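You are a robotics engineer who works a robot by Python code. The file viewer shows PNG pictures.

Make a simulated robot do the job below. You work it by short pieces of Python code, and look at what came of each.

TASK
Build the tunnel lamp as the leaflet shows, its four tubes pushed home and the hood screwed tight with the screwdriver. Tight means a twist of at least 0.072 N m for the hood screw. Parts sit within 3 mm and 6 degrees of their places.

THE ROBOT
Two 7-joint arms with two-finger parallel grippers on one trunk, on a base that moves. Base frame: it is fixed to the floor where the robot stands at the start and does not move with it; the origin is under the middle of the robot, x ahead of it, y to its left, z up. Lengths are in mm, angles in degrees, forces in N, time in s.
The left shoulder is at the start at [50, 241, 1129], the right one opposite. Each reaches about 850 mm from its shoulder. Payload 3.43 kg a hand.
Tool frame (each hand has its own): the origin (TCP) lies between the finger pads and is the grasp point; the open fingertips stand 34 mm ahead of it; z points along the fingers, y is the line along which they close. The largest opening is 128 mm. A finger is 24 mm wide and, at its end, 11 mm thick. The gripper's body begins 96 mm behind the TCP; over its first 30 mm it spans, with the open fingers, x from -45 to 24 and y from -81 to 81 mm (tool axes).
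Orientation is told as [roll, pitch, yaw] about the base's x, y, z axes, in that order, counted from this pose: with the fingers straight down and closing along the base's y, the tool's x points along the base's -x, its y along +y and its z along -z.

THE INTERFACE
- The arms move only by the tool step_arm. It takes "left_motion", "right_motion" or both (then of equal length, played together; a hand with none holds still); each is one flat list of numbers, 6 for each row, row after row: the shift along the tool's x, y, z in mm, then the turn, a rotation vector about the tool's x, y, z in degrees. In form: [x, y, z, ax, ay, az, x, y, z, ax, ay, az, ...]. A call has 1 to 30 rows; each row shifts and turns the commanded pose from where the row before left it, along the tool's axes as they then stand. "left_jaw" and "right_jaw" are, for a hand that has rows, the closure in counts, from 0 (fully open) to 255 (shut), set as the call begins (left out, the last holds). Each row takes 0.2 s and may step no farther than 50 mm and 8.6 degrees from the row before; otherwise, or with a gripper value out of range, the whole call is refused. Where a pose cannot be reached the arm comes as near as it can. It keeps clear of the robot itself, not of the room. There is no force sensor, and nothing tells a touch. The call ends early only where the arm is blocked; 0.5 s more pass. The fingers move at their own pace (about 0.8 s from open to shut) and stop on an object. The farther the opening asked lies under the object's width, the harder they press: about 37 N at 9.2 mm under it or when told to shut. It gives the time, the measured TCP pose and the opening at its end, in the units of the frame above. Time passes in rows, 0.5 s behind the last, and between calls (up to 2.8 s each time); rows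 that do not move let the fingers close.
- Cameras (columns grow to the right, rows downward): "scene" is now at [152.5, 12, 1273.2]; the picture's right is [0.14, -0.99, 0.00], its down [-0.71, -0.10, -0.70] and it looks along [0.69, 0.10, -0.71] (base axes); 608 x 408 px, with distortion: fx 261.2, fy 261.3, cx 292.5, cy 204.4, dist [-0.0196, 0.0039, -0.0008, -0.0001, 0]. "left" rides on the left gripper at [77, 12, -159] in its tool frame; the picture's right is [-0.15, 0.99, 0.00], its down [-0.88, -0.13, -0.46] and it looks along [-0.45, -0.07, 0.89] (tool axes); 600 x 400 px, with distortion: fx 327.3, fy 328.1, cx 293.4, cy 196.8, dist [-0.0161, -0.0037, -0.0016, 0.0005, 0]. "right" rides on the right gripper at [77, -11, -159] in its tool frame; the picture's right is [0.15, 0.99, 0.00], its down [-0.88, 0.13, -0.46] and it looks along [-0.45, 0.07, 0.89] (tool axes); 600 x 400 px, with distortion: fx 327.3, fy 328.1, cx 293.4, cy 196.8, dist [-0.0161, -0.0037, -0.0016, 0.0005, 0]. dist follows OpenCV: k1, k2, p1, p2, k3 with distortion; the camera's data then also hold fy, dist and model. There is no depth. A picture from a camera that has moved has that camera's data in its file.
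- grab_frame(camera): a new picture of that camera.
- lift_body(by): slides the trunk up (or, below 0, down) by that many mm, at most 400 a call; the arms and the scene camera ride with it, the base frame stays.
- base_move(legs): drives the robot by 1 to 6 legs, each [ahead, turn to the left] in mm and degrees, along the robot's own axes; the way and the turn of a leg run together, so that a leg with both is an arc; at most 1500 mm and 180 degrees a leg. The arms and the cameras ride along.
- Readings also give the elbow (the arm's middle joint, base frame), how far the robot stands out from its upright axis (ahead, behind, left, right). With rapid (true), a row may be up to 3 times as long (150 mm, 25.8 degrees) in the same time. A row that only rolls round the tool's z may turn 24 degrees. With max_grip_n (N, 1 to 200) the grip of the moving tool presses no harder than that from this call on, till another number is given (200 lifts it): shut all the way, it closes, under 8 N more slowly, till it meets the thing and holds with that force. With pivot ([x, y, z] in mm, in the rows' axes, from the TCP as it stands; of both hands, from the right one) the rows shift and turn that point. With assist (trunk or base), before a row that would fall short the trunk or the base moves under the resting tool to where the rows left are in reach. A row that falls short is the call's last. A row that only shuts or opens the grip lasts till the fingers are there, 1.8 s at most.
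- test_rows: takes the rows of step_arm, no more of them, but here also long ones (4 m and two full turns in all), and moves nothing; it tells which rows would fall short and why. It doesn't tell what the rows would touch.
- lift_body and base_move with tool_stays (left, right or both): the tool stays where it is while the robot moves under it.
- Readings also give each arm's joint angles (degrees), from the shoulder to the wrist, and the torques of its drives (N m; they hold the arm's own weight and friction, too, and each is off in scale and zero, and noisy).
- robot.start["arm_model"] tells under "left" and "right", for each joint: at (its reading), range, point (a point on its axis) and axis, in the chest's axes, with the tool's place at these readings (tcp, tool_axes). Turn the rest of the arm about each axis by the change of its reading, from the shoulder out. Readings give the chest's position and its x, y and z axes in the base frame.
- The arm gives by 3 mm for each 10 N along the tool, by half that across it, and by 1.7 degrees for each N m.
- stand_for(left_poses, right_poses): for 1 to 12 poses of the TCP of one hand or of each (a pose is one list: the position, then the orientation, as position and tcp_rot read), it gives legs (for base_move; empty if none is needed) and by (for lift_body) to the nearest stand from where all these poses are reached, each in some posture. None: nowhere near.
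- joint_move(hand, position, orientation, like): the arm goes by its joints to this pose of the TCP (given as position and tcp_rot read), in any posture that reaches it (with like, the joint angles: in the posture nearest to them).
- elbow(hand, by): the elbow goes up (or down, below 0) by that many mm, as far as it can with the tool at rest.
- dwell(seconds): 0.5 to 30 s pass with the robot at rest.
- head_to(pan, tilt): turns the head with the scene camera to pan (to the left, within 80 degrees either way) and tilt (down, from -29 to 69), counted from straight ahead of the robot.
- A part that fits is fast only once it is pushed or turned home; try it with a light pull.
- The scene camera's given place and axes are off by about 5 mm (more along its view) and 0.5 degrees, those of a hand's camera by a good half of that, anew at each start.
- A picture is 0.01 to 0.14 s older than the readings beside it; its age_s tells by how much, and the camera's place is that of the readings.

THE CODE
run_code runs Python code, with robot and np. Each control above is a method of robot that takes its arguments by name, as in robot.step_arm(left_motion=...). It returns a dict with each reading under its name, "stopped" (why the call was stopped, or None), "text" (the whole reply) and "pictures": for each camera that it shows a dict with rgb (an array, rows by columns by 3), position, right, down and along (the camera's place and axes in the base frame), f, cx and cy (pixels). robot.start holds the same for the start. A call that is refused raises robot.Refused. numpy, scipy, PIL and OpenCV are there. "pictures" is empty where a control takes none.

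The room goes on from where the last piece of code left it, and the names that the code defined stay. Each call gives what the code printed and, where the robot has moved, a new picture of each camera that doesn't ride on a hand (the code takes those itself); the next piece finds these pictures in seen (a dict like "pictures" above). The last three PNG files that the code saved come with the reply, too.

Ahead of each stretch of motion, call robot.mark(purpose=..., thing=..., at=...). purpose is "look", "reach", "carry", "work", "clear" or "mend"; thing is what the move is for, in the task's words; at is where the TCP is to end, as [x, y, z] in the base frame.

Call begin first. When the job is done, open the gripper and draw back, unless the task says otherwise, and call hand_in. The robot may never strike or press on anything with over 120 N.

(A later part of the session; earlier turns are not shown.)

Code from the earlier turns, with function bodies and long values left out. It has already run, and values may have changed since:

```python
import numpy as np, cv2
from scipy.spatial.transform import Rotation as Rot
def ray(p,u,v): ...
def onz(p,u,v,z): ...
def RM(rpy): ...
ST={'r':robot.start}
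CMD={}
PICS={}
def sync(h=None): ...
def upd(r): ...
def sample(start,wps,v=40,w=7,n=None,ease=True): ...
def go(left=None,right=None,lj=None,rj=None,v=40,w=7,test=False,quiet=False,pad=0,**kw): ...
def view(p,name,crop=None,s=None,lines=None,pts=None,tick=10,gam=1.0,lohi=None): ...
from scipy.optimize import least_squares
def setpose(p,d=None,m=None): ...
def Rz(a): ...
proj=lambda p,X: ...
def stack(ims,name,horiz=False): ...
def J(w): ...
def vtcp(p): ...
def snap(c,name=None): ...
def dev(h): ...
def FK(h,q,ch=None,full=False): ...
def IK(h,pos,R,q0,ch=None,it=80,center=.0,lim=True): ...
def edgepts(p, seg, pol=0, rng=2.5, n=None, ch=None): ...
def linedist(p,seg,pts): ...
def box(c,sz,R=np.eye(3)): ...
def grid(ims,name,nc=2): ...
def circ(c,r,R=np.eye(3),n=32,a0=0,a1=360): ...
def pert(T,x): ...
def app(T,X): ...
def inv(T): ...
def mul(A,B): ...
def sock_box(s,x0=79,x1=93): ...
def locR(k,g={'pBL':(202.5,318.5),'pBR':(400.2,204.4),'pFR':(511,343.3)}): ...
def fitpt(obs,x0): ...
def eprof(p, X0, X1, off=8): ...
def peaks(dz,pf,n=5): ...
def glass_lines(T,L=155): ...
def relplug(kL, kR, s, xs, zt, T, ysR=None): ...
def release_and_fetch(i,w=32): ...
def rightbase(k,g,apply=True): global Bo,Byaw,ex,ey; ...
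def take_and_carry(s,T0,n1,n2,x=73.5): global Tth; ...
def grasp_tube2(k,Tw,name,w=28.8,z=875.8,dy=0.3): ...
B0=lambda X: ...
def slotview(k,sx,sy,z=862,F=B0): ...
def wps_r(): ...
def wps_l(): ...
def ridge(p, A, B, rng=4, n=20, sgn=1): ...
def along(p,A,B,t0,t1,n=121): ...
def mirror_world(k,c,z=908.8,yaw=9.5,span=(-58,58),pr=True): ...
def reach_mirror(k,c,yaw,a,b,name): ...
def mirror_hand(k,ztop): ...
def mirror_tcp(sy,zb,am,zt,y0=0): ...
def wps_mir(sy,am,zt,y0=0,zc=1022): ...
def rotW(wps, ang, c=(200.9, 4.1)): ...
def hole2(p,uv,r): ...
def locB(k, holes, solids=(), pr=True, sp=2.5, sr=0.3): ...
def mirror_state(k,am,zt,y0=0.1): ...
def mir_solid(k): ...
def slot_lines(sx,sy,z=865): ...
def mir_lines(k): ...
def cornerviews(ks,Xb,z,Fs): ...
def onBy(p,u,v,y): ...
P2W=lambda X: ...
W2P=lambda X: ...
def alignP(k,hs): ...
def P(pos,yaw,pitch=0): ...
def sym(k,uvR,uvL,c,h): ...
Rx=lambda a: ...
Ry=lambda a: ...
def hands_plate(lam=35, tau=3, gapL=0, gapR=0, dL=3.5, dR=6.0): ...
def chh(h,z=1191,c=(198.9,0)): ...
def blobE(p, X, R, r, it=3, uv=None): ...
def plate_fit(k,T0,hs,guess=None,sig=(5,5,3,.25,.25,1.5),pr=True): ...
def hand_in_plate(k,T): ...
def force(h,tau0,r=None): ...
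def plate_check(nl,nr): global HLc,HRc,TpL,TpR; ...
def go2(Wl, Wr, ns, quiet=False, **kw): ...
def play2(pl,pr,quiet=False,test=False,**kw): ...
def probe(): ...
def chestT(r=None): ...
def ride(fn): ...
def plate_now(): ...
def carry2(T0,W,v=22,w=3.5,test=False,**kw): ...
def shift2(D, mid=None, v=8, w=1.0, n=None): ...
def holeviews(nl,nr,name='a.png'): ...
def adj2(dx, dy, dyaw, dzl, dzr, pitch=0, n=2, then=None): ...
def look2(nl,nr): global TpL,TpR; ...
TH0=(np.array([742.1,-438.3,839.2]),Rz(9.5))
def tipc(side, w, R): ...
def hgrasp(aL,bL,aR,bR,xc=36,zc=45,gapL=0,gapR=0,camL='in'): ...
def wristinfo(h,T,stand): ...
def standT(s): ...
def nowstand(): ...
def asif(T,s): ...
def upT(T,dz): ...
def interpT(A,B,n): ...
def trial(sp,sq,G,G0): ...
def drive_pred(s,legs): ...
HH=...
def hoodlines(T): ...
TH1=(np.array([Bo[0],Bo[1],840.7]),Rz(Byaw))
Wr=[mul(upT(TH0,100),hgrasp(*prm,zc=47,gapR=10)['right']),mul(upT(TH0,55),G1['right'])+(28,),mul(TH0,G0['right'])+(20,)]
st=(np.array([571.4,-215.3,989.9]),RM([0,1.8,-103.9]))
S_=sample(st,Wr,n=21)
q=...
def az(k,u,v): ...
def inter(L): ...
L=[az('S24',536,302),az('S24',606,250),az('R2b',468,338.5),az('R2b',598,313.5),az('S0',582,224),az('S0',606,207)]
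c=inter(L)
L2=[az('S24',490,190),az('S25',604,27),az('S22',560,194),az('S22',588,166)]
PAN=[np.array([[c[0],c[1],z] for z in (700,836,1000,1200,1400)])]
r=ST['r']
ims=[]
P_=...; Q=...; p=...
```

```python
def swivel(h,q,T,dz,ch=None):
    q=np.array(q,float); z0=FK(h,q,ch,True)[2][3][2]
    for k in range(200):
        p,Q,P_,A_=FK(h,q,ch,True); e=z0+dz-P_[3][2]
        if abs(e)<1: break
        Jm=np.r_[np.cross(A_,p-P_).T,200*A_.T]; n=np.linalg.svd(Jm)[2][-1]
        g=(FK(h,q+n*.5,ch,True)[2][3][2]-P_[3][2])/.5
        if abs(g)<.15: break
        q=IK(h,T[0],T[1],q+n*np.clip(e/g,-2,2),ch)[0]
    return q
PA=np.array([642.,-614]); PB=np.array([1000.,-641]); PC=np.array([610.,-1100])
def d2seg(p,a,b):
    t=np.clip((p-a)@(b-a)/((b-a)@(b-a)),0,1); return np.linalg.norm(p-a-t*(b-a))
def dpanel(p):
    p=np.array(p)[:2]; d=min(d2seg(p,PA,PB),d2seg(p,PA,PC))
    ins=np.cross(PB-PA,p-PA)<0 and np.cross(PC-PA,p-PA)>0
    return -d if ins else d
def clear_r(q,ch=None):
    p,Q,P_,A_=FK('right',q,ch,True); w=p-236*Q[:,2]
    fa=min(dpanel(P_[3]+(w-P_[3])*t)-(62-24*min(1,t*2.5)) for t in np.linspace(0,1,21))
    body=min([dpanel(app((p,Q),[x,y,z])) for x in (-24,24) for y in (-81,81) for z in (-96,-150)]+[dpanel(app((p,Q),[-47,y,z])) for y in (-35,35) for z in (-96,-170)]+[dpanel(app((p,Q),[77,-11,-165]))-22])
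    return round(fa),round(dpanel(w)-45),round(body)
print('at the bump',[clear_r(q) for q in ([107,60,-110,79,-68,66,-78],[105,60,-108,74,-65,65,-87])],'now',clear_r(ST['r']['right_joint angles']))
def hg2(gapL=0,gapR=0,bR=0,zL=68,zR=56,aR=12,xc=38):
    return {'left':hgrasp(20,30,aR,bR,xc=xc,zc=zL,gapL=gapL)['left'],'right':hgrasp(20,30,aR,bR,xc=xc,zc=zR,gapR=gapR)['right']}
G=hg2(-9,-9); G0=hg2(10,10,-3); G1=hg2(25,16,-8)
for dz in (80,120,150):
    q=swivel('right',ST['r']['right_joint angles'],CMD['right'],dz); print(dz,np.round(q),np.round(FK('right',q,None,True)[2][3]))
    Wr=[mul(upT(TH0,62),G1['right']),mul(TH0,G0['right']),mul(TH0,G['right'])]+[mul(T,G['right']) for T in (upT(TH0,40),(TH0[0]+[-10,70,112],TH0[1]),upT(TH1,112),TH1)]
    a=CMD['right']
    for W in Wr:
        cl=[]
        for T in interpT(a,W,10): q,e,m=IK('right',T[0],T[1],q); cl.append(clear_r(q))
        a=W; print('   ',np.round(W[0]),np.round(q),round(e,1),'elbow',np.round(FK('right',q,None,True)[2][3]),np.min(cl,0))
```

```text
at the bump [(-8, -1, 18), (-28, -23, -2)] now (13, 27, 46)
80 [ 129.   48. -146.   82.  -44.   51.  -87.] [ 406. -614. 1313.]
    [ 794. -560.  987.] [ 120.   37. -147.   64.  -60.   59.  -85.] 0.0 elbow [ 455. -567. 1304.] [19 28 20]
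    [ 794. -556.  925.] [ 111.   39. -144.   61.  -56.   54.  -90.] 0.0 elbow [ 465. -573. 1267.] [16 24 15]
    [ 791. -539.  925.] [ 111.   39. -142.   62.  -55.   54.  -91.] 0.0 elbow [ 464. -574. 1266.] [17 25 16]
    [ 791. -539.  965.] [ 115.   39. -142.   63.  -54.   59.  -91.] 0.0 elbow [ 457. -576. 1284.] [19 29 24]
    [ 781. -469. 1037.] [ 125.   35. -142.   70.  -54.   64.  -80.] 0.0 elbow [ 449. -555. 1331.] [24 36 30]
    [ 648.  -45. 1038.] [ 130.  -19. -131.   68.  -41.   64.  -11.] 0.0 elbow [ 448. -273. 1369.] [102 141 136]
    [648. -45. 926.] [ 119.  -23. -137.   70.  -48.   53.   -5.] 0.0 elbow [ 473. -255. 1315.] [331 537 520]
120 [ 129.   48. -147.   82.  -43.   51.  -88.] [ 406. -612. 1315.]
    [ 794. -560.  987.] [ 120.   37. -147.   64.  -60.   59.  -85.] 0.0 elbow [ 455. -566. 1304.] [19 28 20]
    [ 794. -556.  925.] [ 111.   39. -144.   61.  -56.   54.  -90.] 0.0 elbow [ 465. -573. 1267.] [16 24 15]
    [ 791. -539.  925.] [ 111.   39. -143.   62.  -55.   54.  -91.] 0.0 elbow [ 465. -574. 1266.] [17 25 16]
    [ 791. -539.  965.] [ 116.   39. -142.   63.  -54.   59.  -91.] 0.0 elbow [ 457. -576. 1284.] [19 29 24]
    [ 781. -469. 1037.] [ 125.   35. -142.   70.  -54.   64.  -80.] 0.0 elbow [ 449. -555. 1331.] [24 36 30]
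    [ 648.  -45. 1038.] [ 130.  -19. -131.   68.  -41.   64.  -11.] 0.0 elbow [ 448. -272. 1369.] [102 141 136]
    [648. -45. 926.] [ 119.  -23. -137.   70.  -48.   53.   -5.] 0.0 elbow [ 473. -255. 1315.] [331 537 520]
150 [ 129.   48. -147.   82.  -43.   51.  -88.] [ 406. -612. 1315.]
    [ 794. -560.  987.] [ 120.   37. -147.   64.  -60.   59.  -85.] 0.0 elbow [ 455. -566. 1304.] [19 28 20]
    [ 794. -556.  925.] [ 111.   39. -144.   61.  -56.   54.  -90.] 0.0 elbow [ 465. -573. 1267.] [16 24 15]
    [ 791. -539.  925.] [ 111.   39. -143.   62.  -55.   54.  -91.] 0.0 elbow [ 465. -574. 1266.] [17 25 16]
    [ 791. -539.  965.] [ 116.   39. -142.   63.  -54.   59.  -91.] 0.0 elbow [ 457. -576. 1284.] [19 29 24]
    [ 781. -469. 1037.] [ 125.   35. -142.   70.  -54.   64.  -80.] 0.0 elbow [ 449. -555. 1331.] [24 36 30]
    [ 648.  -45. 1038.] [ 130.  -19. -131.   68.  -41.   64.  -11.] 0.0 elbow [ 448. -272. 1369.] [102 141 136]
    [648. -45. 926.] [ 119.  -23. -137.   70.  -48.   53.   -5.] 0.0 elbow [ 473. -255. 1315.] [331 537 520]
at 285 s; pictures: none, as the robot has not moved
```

```python
for aR,bR,dz in ((8,0,60),(4,0,60),(4,-2,60),(0,0,60),(4,-2,0),(4,-2,30)):
    G=hg2(-9,-9,bR,aR=aR); G0=hg2(10,8,bR-2,aR=aR); G1=hg2(25,14,bR-6,aR=aR)
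    q=swivel('right',ST['r']['right_joint angles'],CMD['right'],dz); print(aR,bR,dz,np.round(q))
    Wr=[mul(upT(TH0,55),G1['right']),mul(TH0,G0['right']),mul(TH0,hg2(0,0,bR,aR=aR)['right'])]+[mul(T,G['right']) for T in (upT(TH0,40),(TH0[0]+[-10,70,112],TH0[1]),upT(TH1,112),TH1)]
    a=CMD['right']
    for W in Wr:
        cl=[]
        for T in interpT(a,W,8): q,e,m=IK('right',T[0],T[1],q); cl.append(clear_r(q))
        a=W; print('   ',np.round(W[0]),np.round(q),round(e,1),'elbow',np.round(FK('right',q,None,True)[2][3]),np.min(cl,0))
```

```text
8 0 60 [ 124.   52. -137.   82.  -52.   55.  -83.]
    [ 796. -558.  981.] [ 115.   36. -142.   56.  -58.   65.  -90.] 0.0 elbow [ 469. -558. 1286.] [16 28 20]
    [ 796. -555.  925.] [ 107.   36. -140.   53.  -55.   61.  -94.] 0.0 elbow [ 477. -561. 1254.] [20 26 17]
    [ 795. -548.  925.] [ 107.   37. -139.   53.  -54.   62.  -95.] 0.0 elbow [ 477. -563. 1252.] [19 25 17]
    [ 793. -539.  965.] [ 112.   37. -139.   55.  -54.   65.  -93.] 0.0 elbow [ 470. -563. 1274.] [20 26 19]
    [ 783. -469. 1037.] [ 122.   33. -139.   64.  -53.   70.  -83.] 0.0 elbow [ 463. -544. 1320.] [30 42 35]
    [ 650.  -46. 1038.] [ 127.  -18. -129.   64.  -41.   68.  -14.] 0.0 elbow [ 461. -280. 1357.] [108 156 150]
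    [650. -46. 926.] [ 116.  -21. -136.   66.  -45.   56.  -10.] 0.0 elbow [ 481. -262. 1306.] [318 532 518]
4 0 60 [ 124.   52. -137.   82.  -52.   55.  -83.]
    [ 798. -558.  981.] [ 111.   32. -141.   48.  -55.   71.  -94.] 0.0 elbow [ 484. -541. 1275.] [16 28 22]
    [ 798. -554.  925.] [ 104.   32. -139.   45.  -52.   68.  -97.] 0.0 elbow [ 491. -543. 1242.] [30 30 19]
    [ 797. -547.  925.] [ 103.   33. -138.   44.  -51.   68.  -98.] 0.0 elbow [ 491. -544. 1240.] [29 29 19]
    [ 795. -538.  965.] [ 109.   33. -138.   47.  -51.   72.  -96.] 0.0 elbow [ 485. -544. 1263.] [30 30 22]
    [ 785. -468. 1037.] [ 119.   29. -138.   56.  -51.   76.  -86.] 0.0 elbow [ 476. -527. 1312.] [39 47 39]
    [ 652.  -46. 1039.] [ 124.  -17. -129.   60.  -38.   72.  -18.] 0.0 elbow [ 468. -281. 1347.] [109 159 152]
    [652. -46. 927.] [ 114.  -20. -136.   62.  -42.   60.  -14.] 0.0 elbow [ 488. -267. 1295.] [313 527 516]
4 -2 60 [ 124.   52. -137.   82.  -52.   55.  -83.]
    [ 798. -557.  981.] [ 112.   31. -142.   50.  -57.   70.  -92.] 0.0 elbow [ 484. -538. 1279.] [17 30 26]
    [ 798. -553.  926.] [ 105.   32. -140.   47.  -54.   67.  -95.] 0.0 elbow [ 491. -541. 1247.] [36 39 23]
    [ 797. -546.  925.] [ 105.   32. -139.   47.  -53.   67.  -95.] 0.0 elbow [ 490. -542. 1245.] [35 38 24]
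    [ 795. -537.  965.] [ 110.   32. -139.   49.  -53.   71.  -94.] 0.0 elbow [ 485. -543. 1268.] [35 39 28]
    [ 785. -467. 1037.] [ 119.   28. -139.   57.  -52.   75.  -84.] 0.0 elbow [ 476. -524. 1316.] [45 56 44]
    [ 652.  -45. 1039.] [ 123.  -19. -129.   57.  -38.   75.  -18.] 0.0 elbow [ 468. -272. 1340.] [115 168 158]
    [652. -45. 927.] [ 113.  -22. -136.   59.  -42.   63.  -15.] 0.0 elbow [ 486. -260. 1289.] [321 536 520]
0 0 60 [ 124.   52. -137.   82.  -52.   55.  -83.]
    [ 801. -558.  981.] [ 107.   27. -140.   37.  -53.   78.  -98.] 0.0 elbow [ 499. -519. 1259.] [16 29 24]
    [ 800. -554.  925.] [  99.   27. -138.   33.  -50.   75. -101.] 0.0 elbow [ 506. -519. 1223.] [42 35 21]
    [ 799. -547.  925.] [  99.   28. -137.   33.  -49.   76. -102.] 0.0 elbow [ 506. -519. 1222.] [41 34 22]
    [ 797. -538.  965.] [ 104.   28. -137.   36.  -49.   79. -100.] 0.0 elbow [ 501. -521. 1247.] [42 35 26]
    [ 787. -468. 1037.] [ 115.   25. -137.   47.  -49.   82.  -89.] 0.0 elbow [ 491. -508. 1301.] [51 51 42]
    [ 654.  -47. 1039.] [ 122.  -17. -129.   55.  -36.   75.  -21.] 0.0 elbow [ 475. -281. 1335.] [112 163 155]
    [654. -47. 927.] [ 111.  -20. -135.   58.  -40.   63.  -19.] 0.0 elbow [ 493. -271. 1283.] [309 523 514]
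4 -2 0 [ 105.   59. -106.   82.  -70.   66.  -76.]
    [ 798. -557.  981.] [ 102.   38. -114.   50.  -80.   80.  -88.] 0.0 elbow [ 479. -563. 1240.] [12 30 26]
    [ 798. -553.  926.] [  96.   38. -113.   47.  -77.   75.  -90.] 0.0 elbow [ 483. -562. 1211.] [26 39 23]
    [ 797. -546.  925.] [  96.   38. -112.   47.  -76.   76.  -91.] 0.0 elbow [ 483. -563. 1209.] [25 38 24]
    [ 795. -537.  965.] [ 100.   38. -112.   49.  -76.   79.  -89.] 0.0 elbow [ 480. -564. 1229.] [26 39 28]
    [ 785. -467. 1037.] [ 108.   35. -111.   57.  -75.   86.  -79.] 0.0 elbow [ 480. -550. 1268.] [34 56 44]
    [ 652.  -45. 1039.] [ 110.  -13. -106.   57.  -66.   86.   -9.] 0.0 elbow [ 503. -301. 1291.] [ 93 168 158]
    [652. -45. 927.] [ 100.  -13. -113.   59.  -72.   76.   -6.] 0.0 elbow [ 515. -297. 1237.] [277 536 520]
4 -2 30 [ 115.   56. -122.   82.  -62.   61.  -79.]
    [ 798. -557.  981.] [ 108.   35. -129.   50.  -68.   75.  -89.] 0.0 elbow [ 481. -552. 1261.] [14 30 26]
    [ 798. -553.  926.] [ 101.   35. -127.   47.  -66.   71.  -92.] 0.0 elbow [ 487. -553. 1230.] [30 39 23]
    [ 797. -546.  925.] [ 101.   35. -126.   47.  -64.   71.  -93.] 0.0 elbow [ 486. -554. 1229.] [29 38 24]
    [ 795. -537.  965.] [ 105.   36. -126.   49.  -64.   75.  -91.] 0.0 elbow [ 482. -555. 1250.] [30 39 28]
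    [ 785. -467. 1037.] [ 114.   32. -125.   57.  -64.   80.  -81.] 0.0 elbow [ 478. -539. 1294.] [38 56 44]
    [ 652.  -45. 1039.] [ 117.  -15. -118.   57.  -52.   80.  -13.] 0.0 elbow [ 486. -289. 1319.] [102 168 158]
    [652. -45. 927.] [ 107.  -17. -125.   59.  -57.   69.  -10.] 0.0 elbow [ 503. -280. 1267.] [297 536 520]
at 285 s; pictures: none, as the robot has not moved
```

```python
kw=dict(aR=4,zL=69,zR=54)
G=hg2(-9,-9,-1,**kw); Gc=hg2(0,0,-1,**kw); G0=hg2(10,8,-3,**kw); G1=hg2(22,13,-7,**kw)
Wr=[mul(upT(TH0,72),hg2(0,-32,-6,**kw)['right']),mul(upT(TH0,50),G1['right'])+(14,)]
Wl=[mul(upT(TH0,45),hg2(50,0,**kw)['left']),mul(upT(TH0,30),G1['left'])+(14,)]
robot.mark(purpose='mend',thing='hood',at=Wr[-1][0].tolist())
r=upd(robot.elbow(hand='right',by=45)); print(r['right_elbow'],r['right_joint angles'],r['stopped']); sync('right')
q=r['right_joint angles']; cl=[]
for T in sample(CMD['right'],Wr,25,4): q,e,m=IK('right',T[0],T[1],q); cl.append(clear_r(q))
print(cl)
r=go(left=Wl,right=Wr,v=25,w=4,test=True)
```

```text
[400.8, -633.1, 1273.0] [118.7, 55.1, -127.7, 82.2, -58.3, 58.5, -80.0] None
[(18, 32, 49), (24, 43, 54), (30, 53, 59), (36, 62, 63), (43, 70, 66), (49, 77, 69), (56, 84, 67), (57, 83, 62), (52, 73, 52), (45, 62, 40), (39, 53, 30), (36, 48, 25)]
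12 every row is in reach
at 286 s; pictures: scene
```

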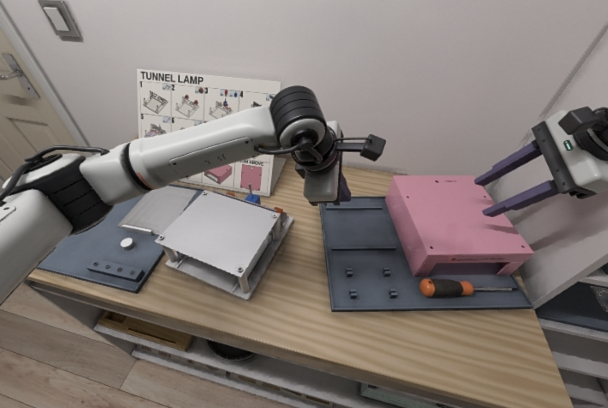

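```python
robot.mark(purpose='reach',thing='hood',at=Wr[-1][0].tolist())
r=go(left=Wl,right=Wr,v=25,w=4,rj=J(80))
if r['stopped']: sync()
print(r['right_elbow'],clear_r(r['right_joint angles']))
snap('scene','S26'); snap('left','Lq4'); snap('right','Rq4')
pts=[app(TH0,x) for x in HH.values()]
view('Lq4','a.png',s=2,lines=hoodlines(TH0),pts=pts); view('Rq4','b.png',s=2,lines=hoodlines(TH0)+[(np.array([[642,-614,z] for z in range(500,1000,50)]),(0,255,0))],pts=pts)
```

```text
left pos [ 745.6 -281.4  958.1] rot [-23.   27.9  88.3] w 0.0 | meas-cmd [-1.39  1.43 -0.76] [ 0.12 -0.18  0.07] 
   q [73.1, 1.0, -72.6, 71.2, -121.3, 65.6, -20.2] tau [12.82, -0.68, 6.18, 3.78, -0.15, -0.66, 0.08]
right pos [ 798.1 -557.8  975.5] rot [  4.1  -7.  -80.9] w 79.6 | meas-cmd [-0.14 -1.26  1.62] [-0.01 -0.07  0.1 ] 
   q [105.4, 36.3, -123.1, 49.3, -71.9, 76.7, -89.4] tau [17.46, -1.07, 4.13, -1.4, -0.29, -0.08, -0.05]
t 288.5 stopped None chest [167.2, -154.7, 1190.2]
[481.6, -557.6, 1249.7] (31, 46, 23)
a.png crop (0, 0) scale 2
b.png crop (0, 0) scale 2
at 288 s; pictures: scene, a.png, b.png
```

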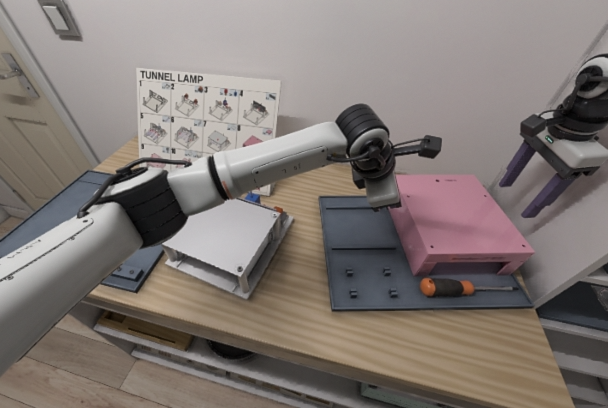

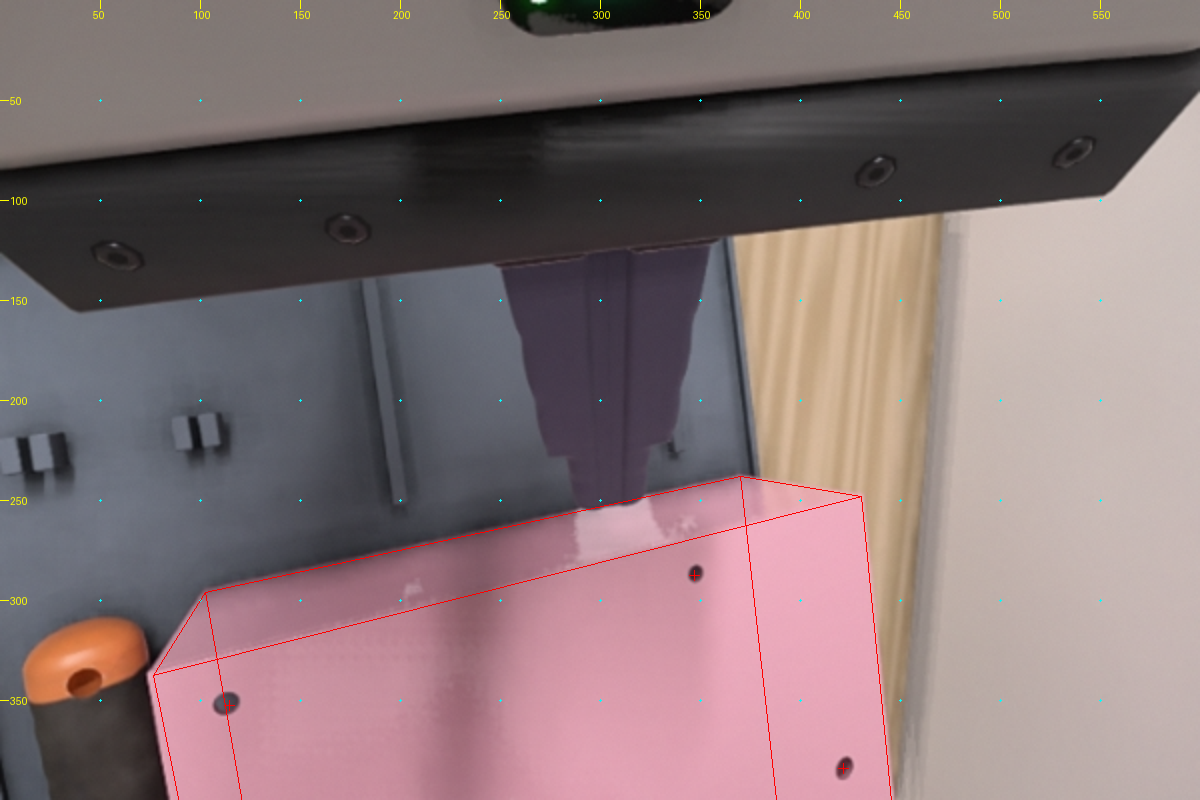

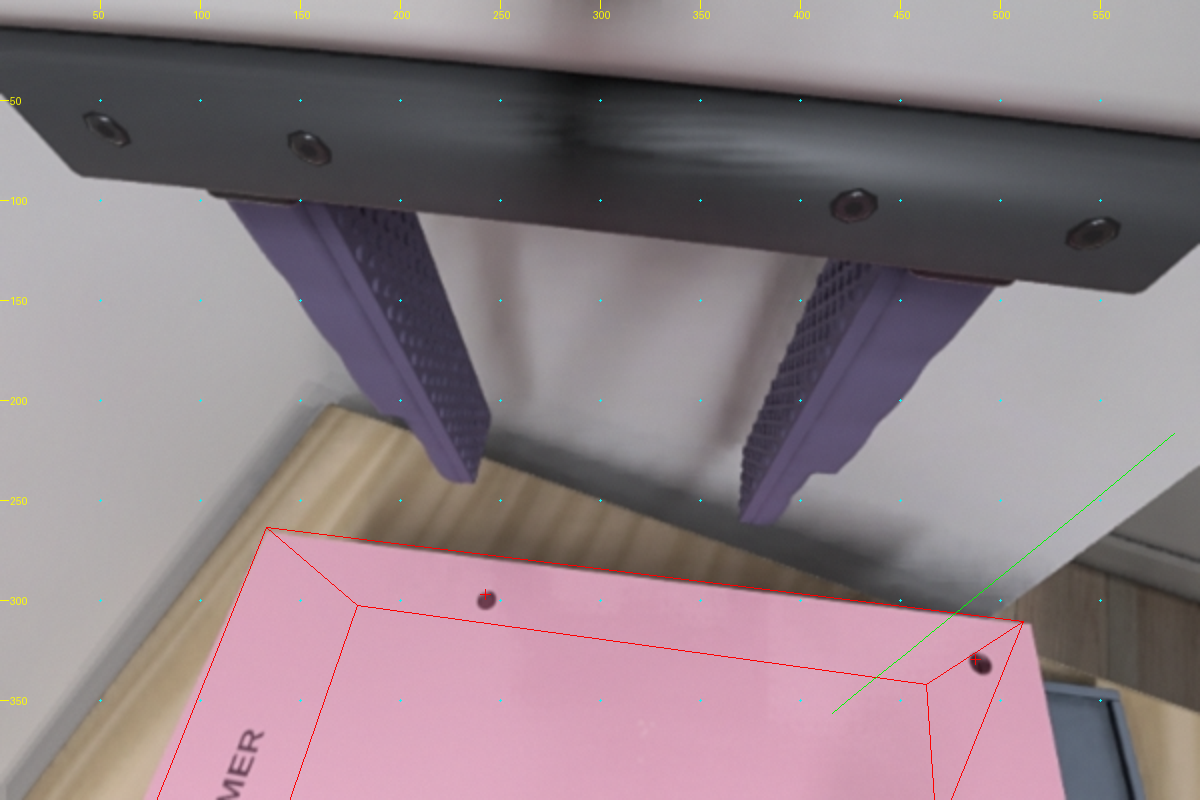

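```python
L=[az('S26',536,302.5),az('S26',600,254.5),az('R2b',468,338),az('R2b',598,312.5),az('Rq4',502,306.5),az('Rq4',598,234)]
c=inter(L); print('front',c,[round(float(np.cross(r,c-o)),1) for o,r in L])
view('S26','a.png',(500,200,608,330),7)
for k,ns in (('Lq4',('FL','BL','T')),('Rq4',('FR','BR')),('Rq3',('BR','T','BL'))):
    p=PICS[k]; setpose(p)
    for n in ns:
        X=app(TH0,HH[n]); uv=blobE(p,X,np.eye(3),4.2 if n=='T' else 3.0); print(k,n,uv.round(2),app(inv(TH0),onz(p,*uv,922.2)).round(2))
grid([view('Lq4',None,(95,335,135,370),12),view('Lq4',None,(402,366,442,400),12),view('Rq4',None,(223,282,263,317),12),view('Rq4',None,(480,305,520,340),12)],'b.png',2)
```

```text
front [ 634.18 -606.06] [4.5, -1.8, -1.9, -1.0, 1.3, -0.5]
a.png crop (500, 200) scale 7
Lq4 FL [112.79 351.25] [-72.51  92.75  83.  ]
Lq4 BL [347.29 286.26] [72.25 92.75 83.  ]
Lq4 T [421.68 383.48] [128.63   0.43  83.  ]
Rq4 FR [489.81 331.58] [-73.04 -90.88  83.  ]
Rq4 BR [242.98 299.85] [ 71.33 -90.4   83.  ]
Rq3 BR [261.67 164.41] [ 73.01 -90.99  83.  ]
Rq3 T [198.   268.83] [128.9    1.93  83.  ]
Rq3 BL [246.02 393.31] [72.2  94.25 83.  ]
at 288 s; pictures: a.png, b.png
```

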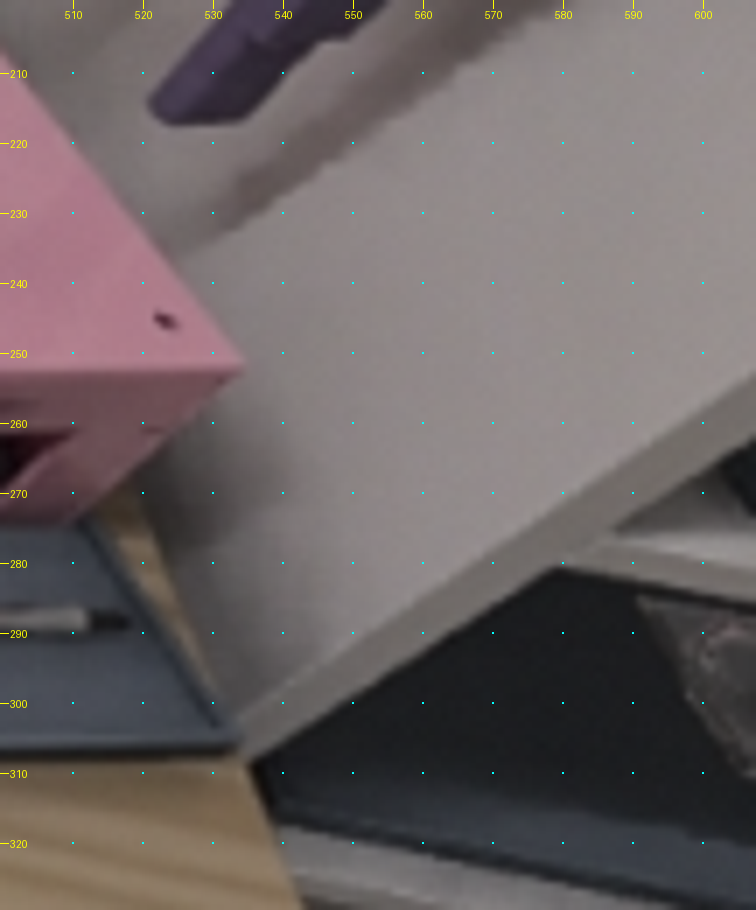

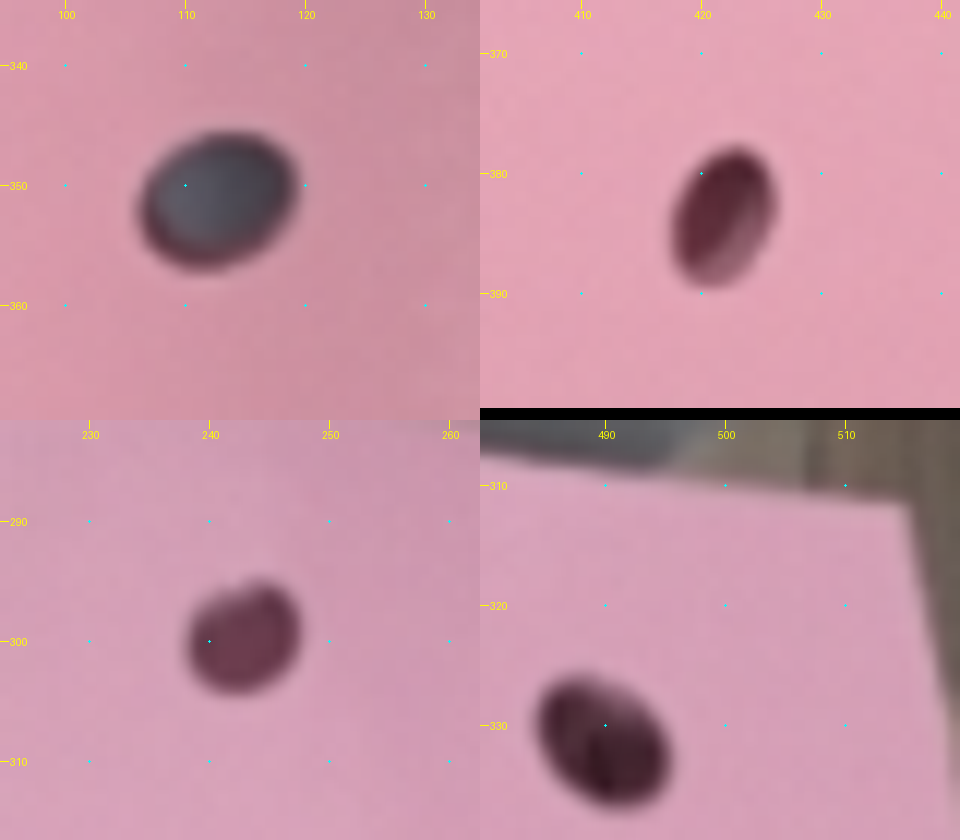

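```python
PA=np.array([634.,-607]); PB=np.array([1000.,-635]); PC=np.array([600.,-1100])
TH0=(TH0[0]+TH0[1]@[0,1.,0],TH0[1])
G=hg2(-9.5,-8.5,-1,**kw); Gc=hg2(1,2,-1.5,**kw); G0=hg2(10,8,-3,**kw)
tauL=np.array(ST['r']['left_joint torques']); tauR=np.array(ST['r']['right_joint torques'])
Wl=[mul(upT(TH0,6),G0['left']),mul(TH0,Gc['left']),mul(TH0,G['left'])]
Wr=[mul(upT(TH0,8),G0['right']),mul(TH0,Gc['right']),mul(TH0,G['right'])]
r=go2(Wl,Wr,[4,2,4],test=True)
if 'every row' in r['text']:
    robot.mark(purpose='reach',thing='hood',at=Wr[-1][0].tolist())
    r=go2(Wl,Wr,[4,2,4])
    print(r['right_elbow'],clear_r(r['right_joint angles']),[ (dev(h)@TH0[1]).round(1) for h in CMD])
    snap('scene','S27'); snap('left','Lq5'); snap('right','Rq5')
    pts=[app(TH0,x) for x in HH.values()]
    view('Lq5','a.png',s=2,lines=hoodlines(TH0),pts=pts); view('Rq5','b.png',s=2,lines=hoodlines(TH0),pts=pts)
```

```text
10 every row is in reach
left pos [ 754.  -304.   924.3] rot [-22.6  26.5  89.3] w 0.0 | meas-cmd [ 1.98  8.91 -4.56] [1.53 0.14 0.88] 
   q [71.7, -4.5, -74.8, 62.5, -123.1, 62.4, -21.4] tau [13.65, -10.92, 7.34, 9.12, 0.76, -4.4, 0.11]
right pos [ 794.9 -549.5  923.6] rot [  4.   -1.9 -81. ] w 79.7 | meas-cmd [ -0.2  -12.01   0.34] [-0.89 -0.14 -0.43] 
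   q [98.8, 37.1, -120.3, 47.4, -69.3, 72.8, -91.5] tau [16.24, -7.98, 8.54, 4.45, 4.02, 0.16, -0.04]
t 290.7 stopped None chest [167.2, -154.8, 1190.2]
[482.3, -563.2, 1217.4] (16, 28, 17) [array([ 3.4,  8.5, -4.6]), array([ -2.2, -11.8,   0.3])]
a.png crop (0, 0) scale 2
b.png crop (0, 0) scale 2
at 291 s; pictures: scene, a.png, b.png
```

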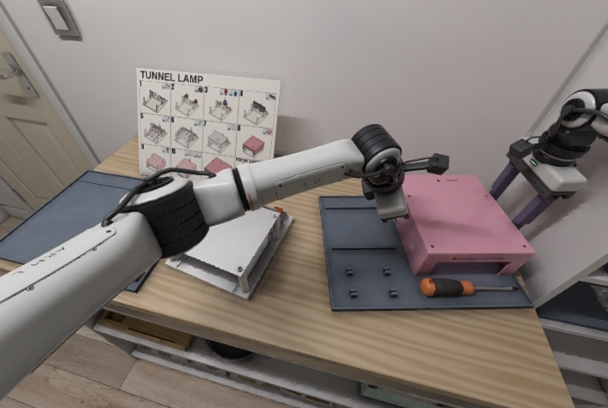

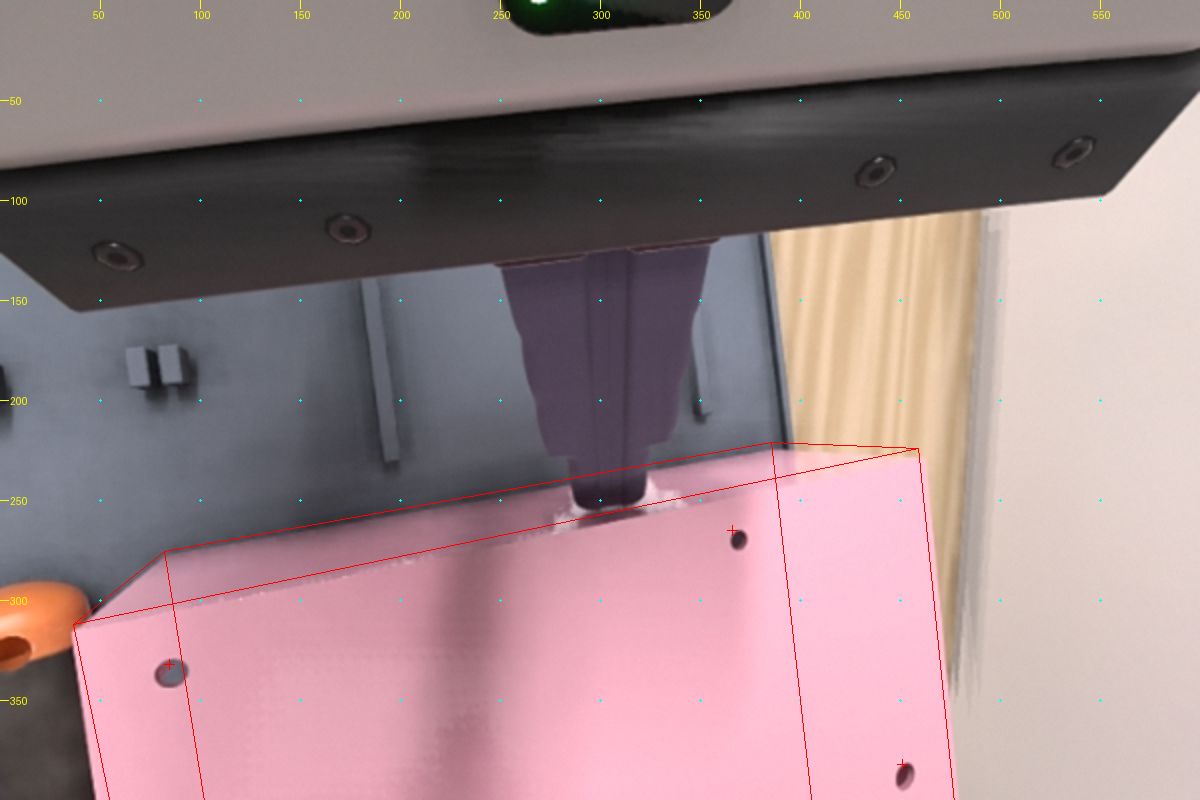

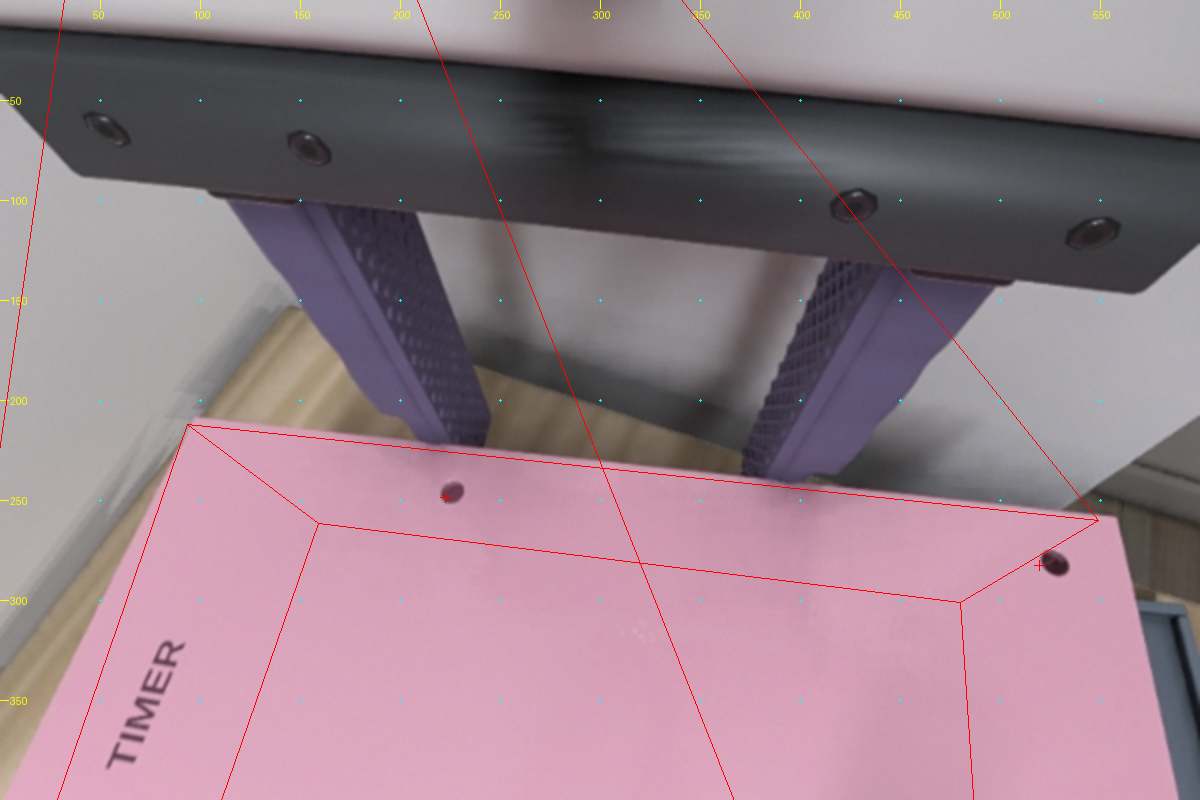

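```python
HK={h:mul(inv(TH0),CMD[h]) for h in CMD}
TA=(TH0[0]+[-2,8,35],TH0[1])
Wc=[TA,(TH0[0]+[-18,85,100],Rz(7)),(np.array([690,-200,956.]),Rz(-3)),(TH1[0]+[0,0,114],TH1[1]),TH1]
r=carry2(TH0,Wc,test=True)
if 'every row' in r['text']:
    robot.mark(purpose='carry',thing='hood',at=mul(TH1,HK['right'])[0].tolist())
    r=carry2(TH0,[TA],v=9); Tn=TA
    snap('scene','S28'); snap('left','Lq6'); snap('right','Rq6')
    pts=[app(Tn,x) for x in HH.values()]
    view('Lq6','a.png',s=2,lines=hoodlines(Tn),pts=pts); view('Rq6','b.png',s=2,lines=hoodlines(Tn)[:2],pts=pts); view('S28','c.png',(380,140,560,310),6,lines=hoodlines(Tn),pts=pts)
```

```text
33 every row is in reach
left pos [ 753.1 -295.8  960.5] rot [-22.6  26.4  89.4] w 0.0 | meas-cmd [ 3.08  9.11 -3.36] [1.63 0.14 0.98] 
   q [74.8, -2.9, -73.2, 65.8, -121.1, 66.3, -20.4] tau [14.29, -9.41, 8.38, 8.97, 0.82, -4.61, 0.09]
right pos [ 792.  -540.7  956.8] rot [  3.8  -2.9 -81.2] w 79.7 | meas-cmd [ -1.1  -11.21  -1.46] [-1.91 -0.1  -0.64] 
   q [102.8, 37.2, -120.3, 50.3, -70.5, 76.1, -88.8] tau [18.8, -9.18, 10.27, 3.78, 4.51, -0.17, -0.05]
t 292.3 stopped None chest [167.6, -154.9, 1190.1]
a.png crop (0, 0) scale 2
b.png crop (0, 0) scale 2
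c.png crop (380, 140) scale 6
at 292 s; pictures: scene, a.png, b.png, c.png
```

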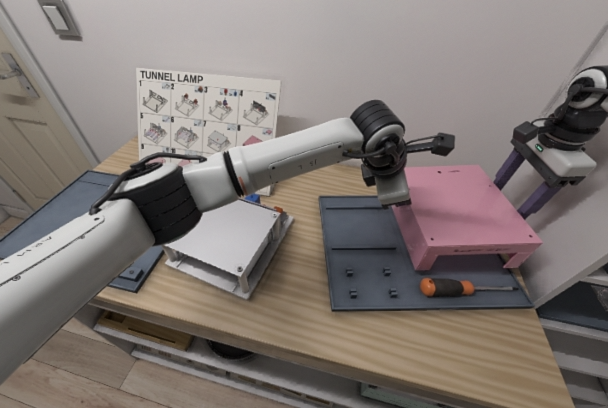

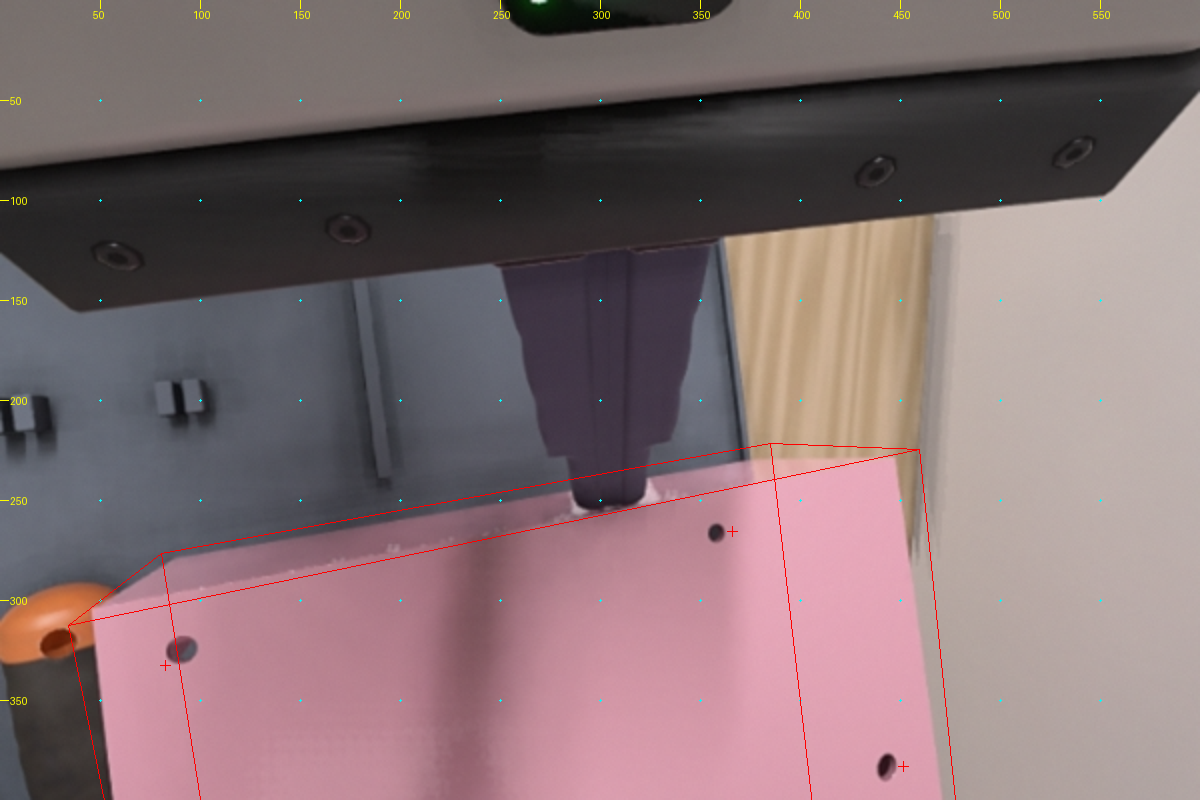

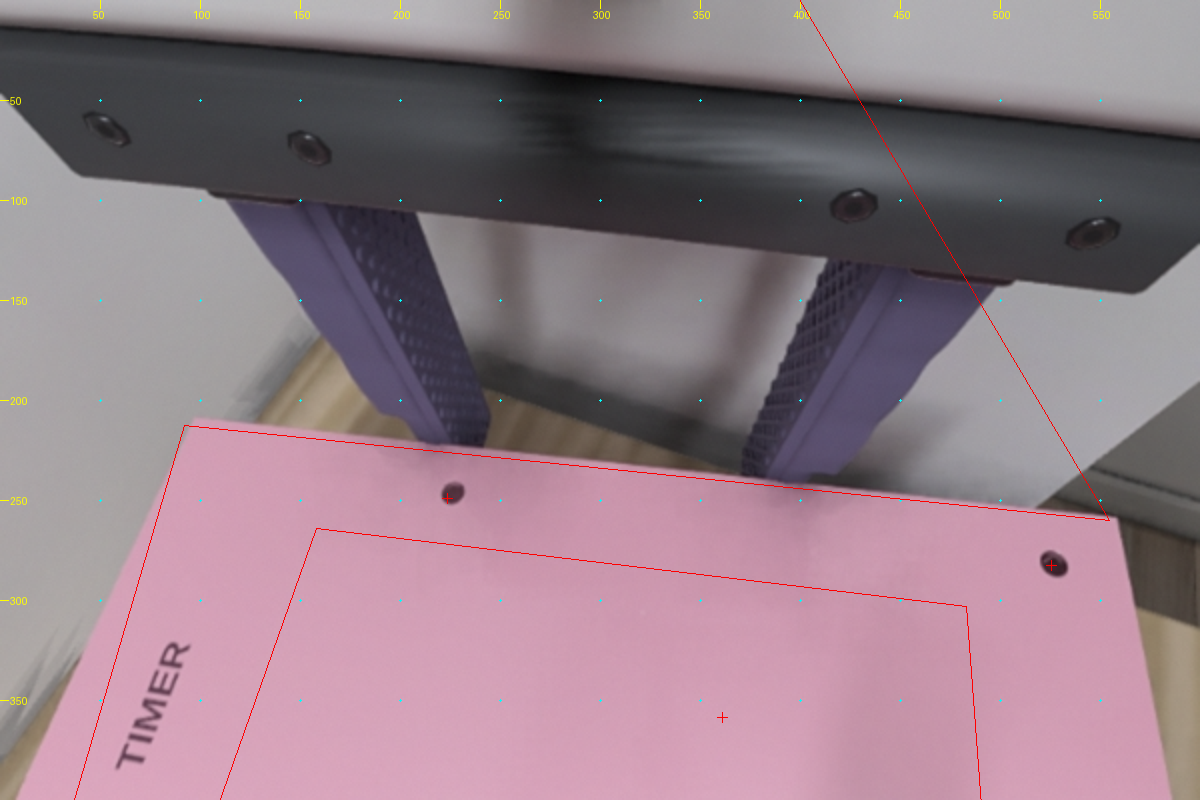

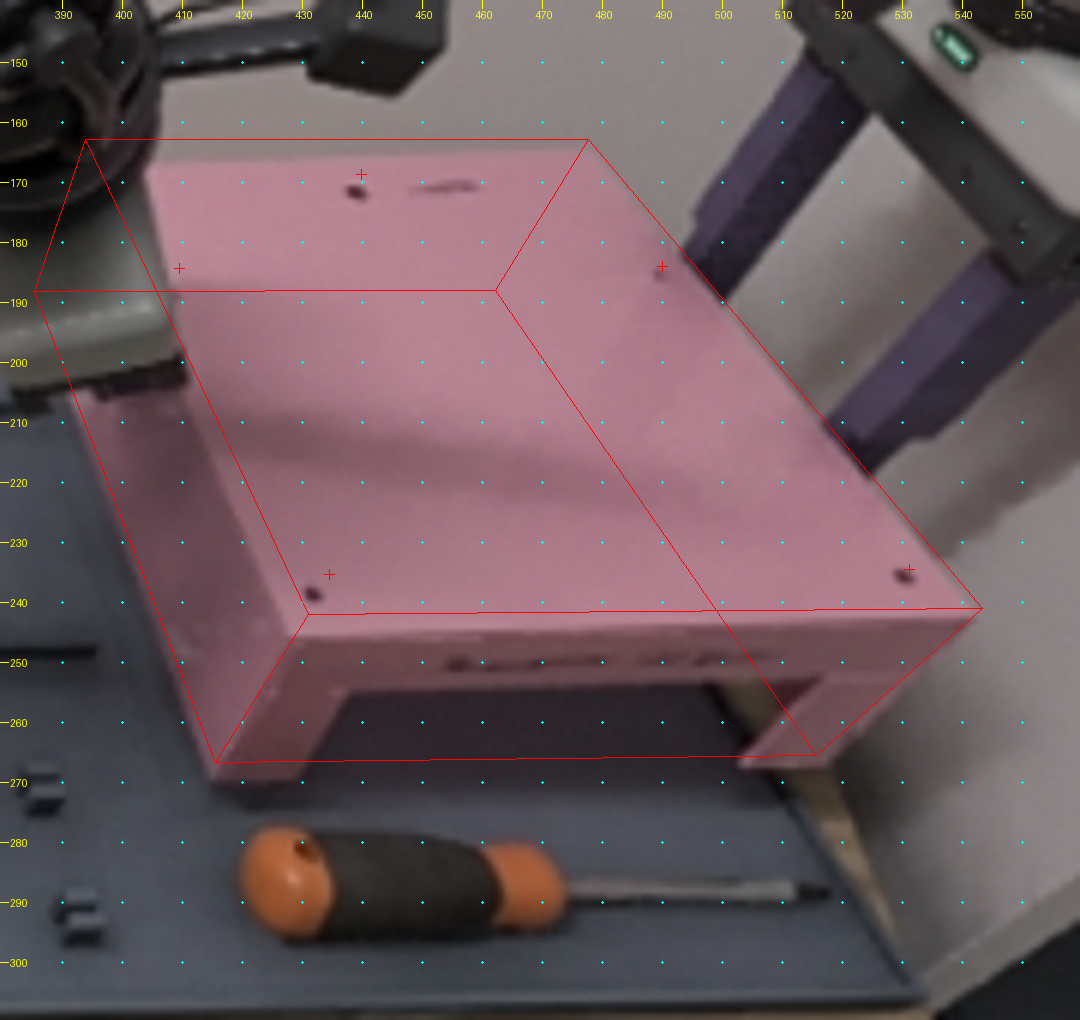

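```python
snap('left','Lq7'); snap('right','Rq7')
HR={'FL':3.,'FR':3.,'BL':3.,'BR':3.,'T':4.2}
def hoodfit(obs,T0,edges=(),pr=True,sp=.8,sr=.12):
    # obs: {pic:{hole:(u,v) or None}}; each camera may be off a little
    ks=list(obs); U={}
    for k in ks:
        p=PICS[k]; setpose(p)
        U[k]={n:blobE(p,app(T0,HH[n]),T0[1],HR[n],uv=uv) for n,uv in obs[k].items()}
    def f(x,E=()):
        T=pert(T0,x[:6]); r=[]
        for i,k in enumerate(ks):
            p=setpose(PICS[k],x[6+6*i:12+6*i]); s=2.5 if p['cam']=='scene' else 1
            r+=[(proj(p,app(T,HH[n]))[0]-uv)/.3 for n,uv in U[k].items()]+[x[6+6*i:12+6*i]/np.array([sp*s]*3+[sr*s]*3)]
        for e,P_ in zip(edges,E): r.append(linedist(e[0],app(T,e[1]),P_)/.3*min(1,np.sqrt(4/len(P_))))
        return np.concatenate(r+[x[:6]/30])
    x=least_squares(f,np.zeros(6+6*len(ks))).x; f(x)
    if edges:
        for rg in (3,1.5):
            T=pert(T0,x[:6]); E=[edgepts(e[0],app(T,e[1]),e[2],rg,ch=e[3] if len(e)>3 else None) for e in edges]
            x=least_squares(lambda x:f(x,E),x,loss='soft_l1').x; f(x,E)
    T=pert(T0,x[:6])
    if pr: print('hood',T[0].round(1),Rot.from_matrix(T[1]).as_euler('xyz',degrees=True).round(2),'cam',x[6:].round(1).tolist(),'res',[[np.round(proj(PICS[k],app(T,HH[n]))[0]-uv,1).tolist() for n,uv in U[k].items()] for k in ks],[round(float(np.median(linedist(e[0],app(T,e[1]),P_))),1) for e,P_ in zip(edges,E)] if edges else '')
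    return T
def tips(T,kl,kr):
    a=mul(inv(T),vtcp(kl)); b=mul(inv(T),vtcp(kr))
    print(' left tip',app(a,[11.5,0,32]).round(1),' right tips',app(b,[[12,-46,30],[12,46,30]]).round(1).tolist(),'right beta',np.degrees(np.arcsin(b[1][1,2])).round(1))
T=hoodfit({'Lq5':{'FL':(85.5,336),'BL':(369,269.5),'T':(452,388)},'Rq5':{'FR':(527,281),'BR':(226,246)}},TH0); tips(T,'Lq5','Rq5')
T=hoodfit({'Lq6':{'FL':(90.5,324.5),'BL':(358,266),'T':(443,383)},'Rq6':{'FR':(526.5,281.5),'BR':(226,246)}},Tn); tips(T,'Lq6','Rq6')
T=hoodfit({'Lq7':{'FL':(90.5,324.5),'BL':(358,266),'T':(443,383)},'Rq7':{'FR':(526.5,281.5),'BR':(226,246)}},Tn); tips(T,'Lq7','Rq7')
stack([view(k,None,(260,215,380,285),6) for k in ('Lq5','Lq6','Lq7')],'a.png')
for k in ('Lq6','Lq7'): print(PICS[k].get('age_s'))
```

```text
hood [ 740.6 -438.6  841.2] [0.04 0.68 8.91] cam [-0.3, 0.4, -0.1, 0.0, 0.0, 0.0, 0.3, -0.4, 0.1, -0.0, -0.0, -0.0] res [[[0.0, 0.0], [0.0, -0.1], [-0.0, 0.1]], [[-0.0, 0.0], [0.0, -0.1]]] 
 left tip [ 40.5 106.3  63.6]  right tips [[-8.8, -106.7, 50.3], [82.9, -106.2, 57.8]] right beta -2.0
hood [ 740.1 -434.9  868.7] [-3.07  0.9   8.63] cam [0.5, -0.2, 0.1, -0.0, -0.0, 0.1, -0.5, 0.2, -0.1, 0.0, 0.0, -0.1] res [[[0.0, 0.1], [-0.0, -0.1], [0.0, -0.0]], [[0.0, 0.1], [0.0, -0.1]]] 
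 left tip [ 40.2 106.2  76.6]  right tips [[-8.8, -105.5, 50.2], [82.9, -105.3, 57.6]] right beta 0.2
hood [ 740.1 -434.9  868.7] [-3.08  0.9   8.63] cam [0.5, -0.2, 0.1, -0.0, -0.0, 0.1, -0.5, 0.2, -0.0, 0.0, 0.0, -0.1] res [[[0.0, 0.1], [-0.0, -0.1], [0.0, -0.0]], [[0.0, 0.1], [0.0, -0.1]]] 
 left tip [ 40.2 106.2  76.6]  right tips [[-8.8, -105.5, 50.2], [82.9, -105.3, 57.6]] right beta 0.2
0.126
0.126
at 292 s; pictures: a.png
```

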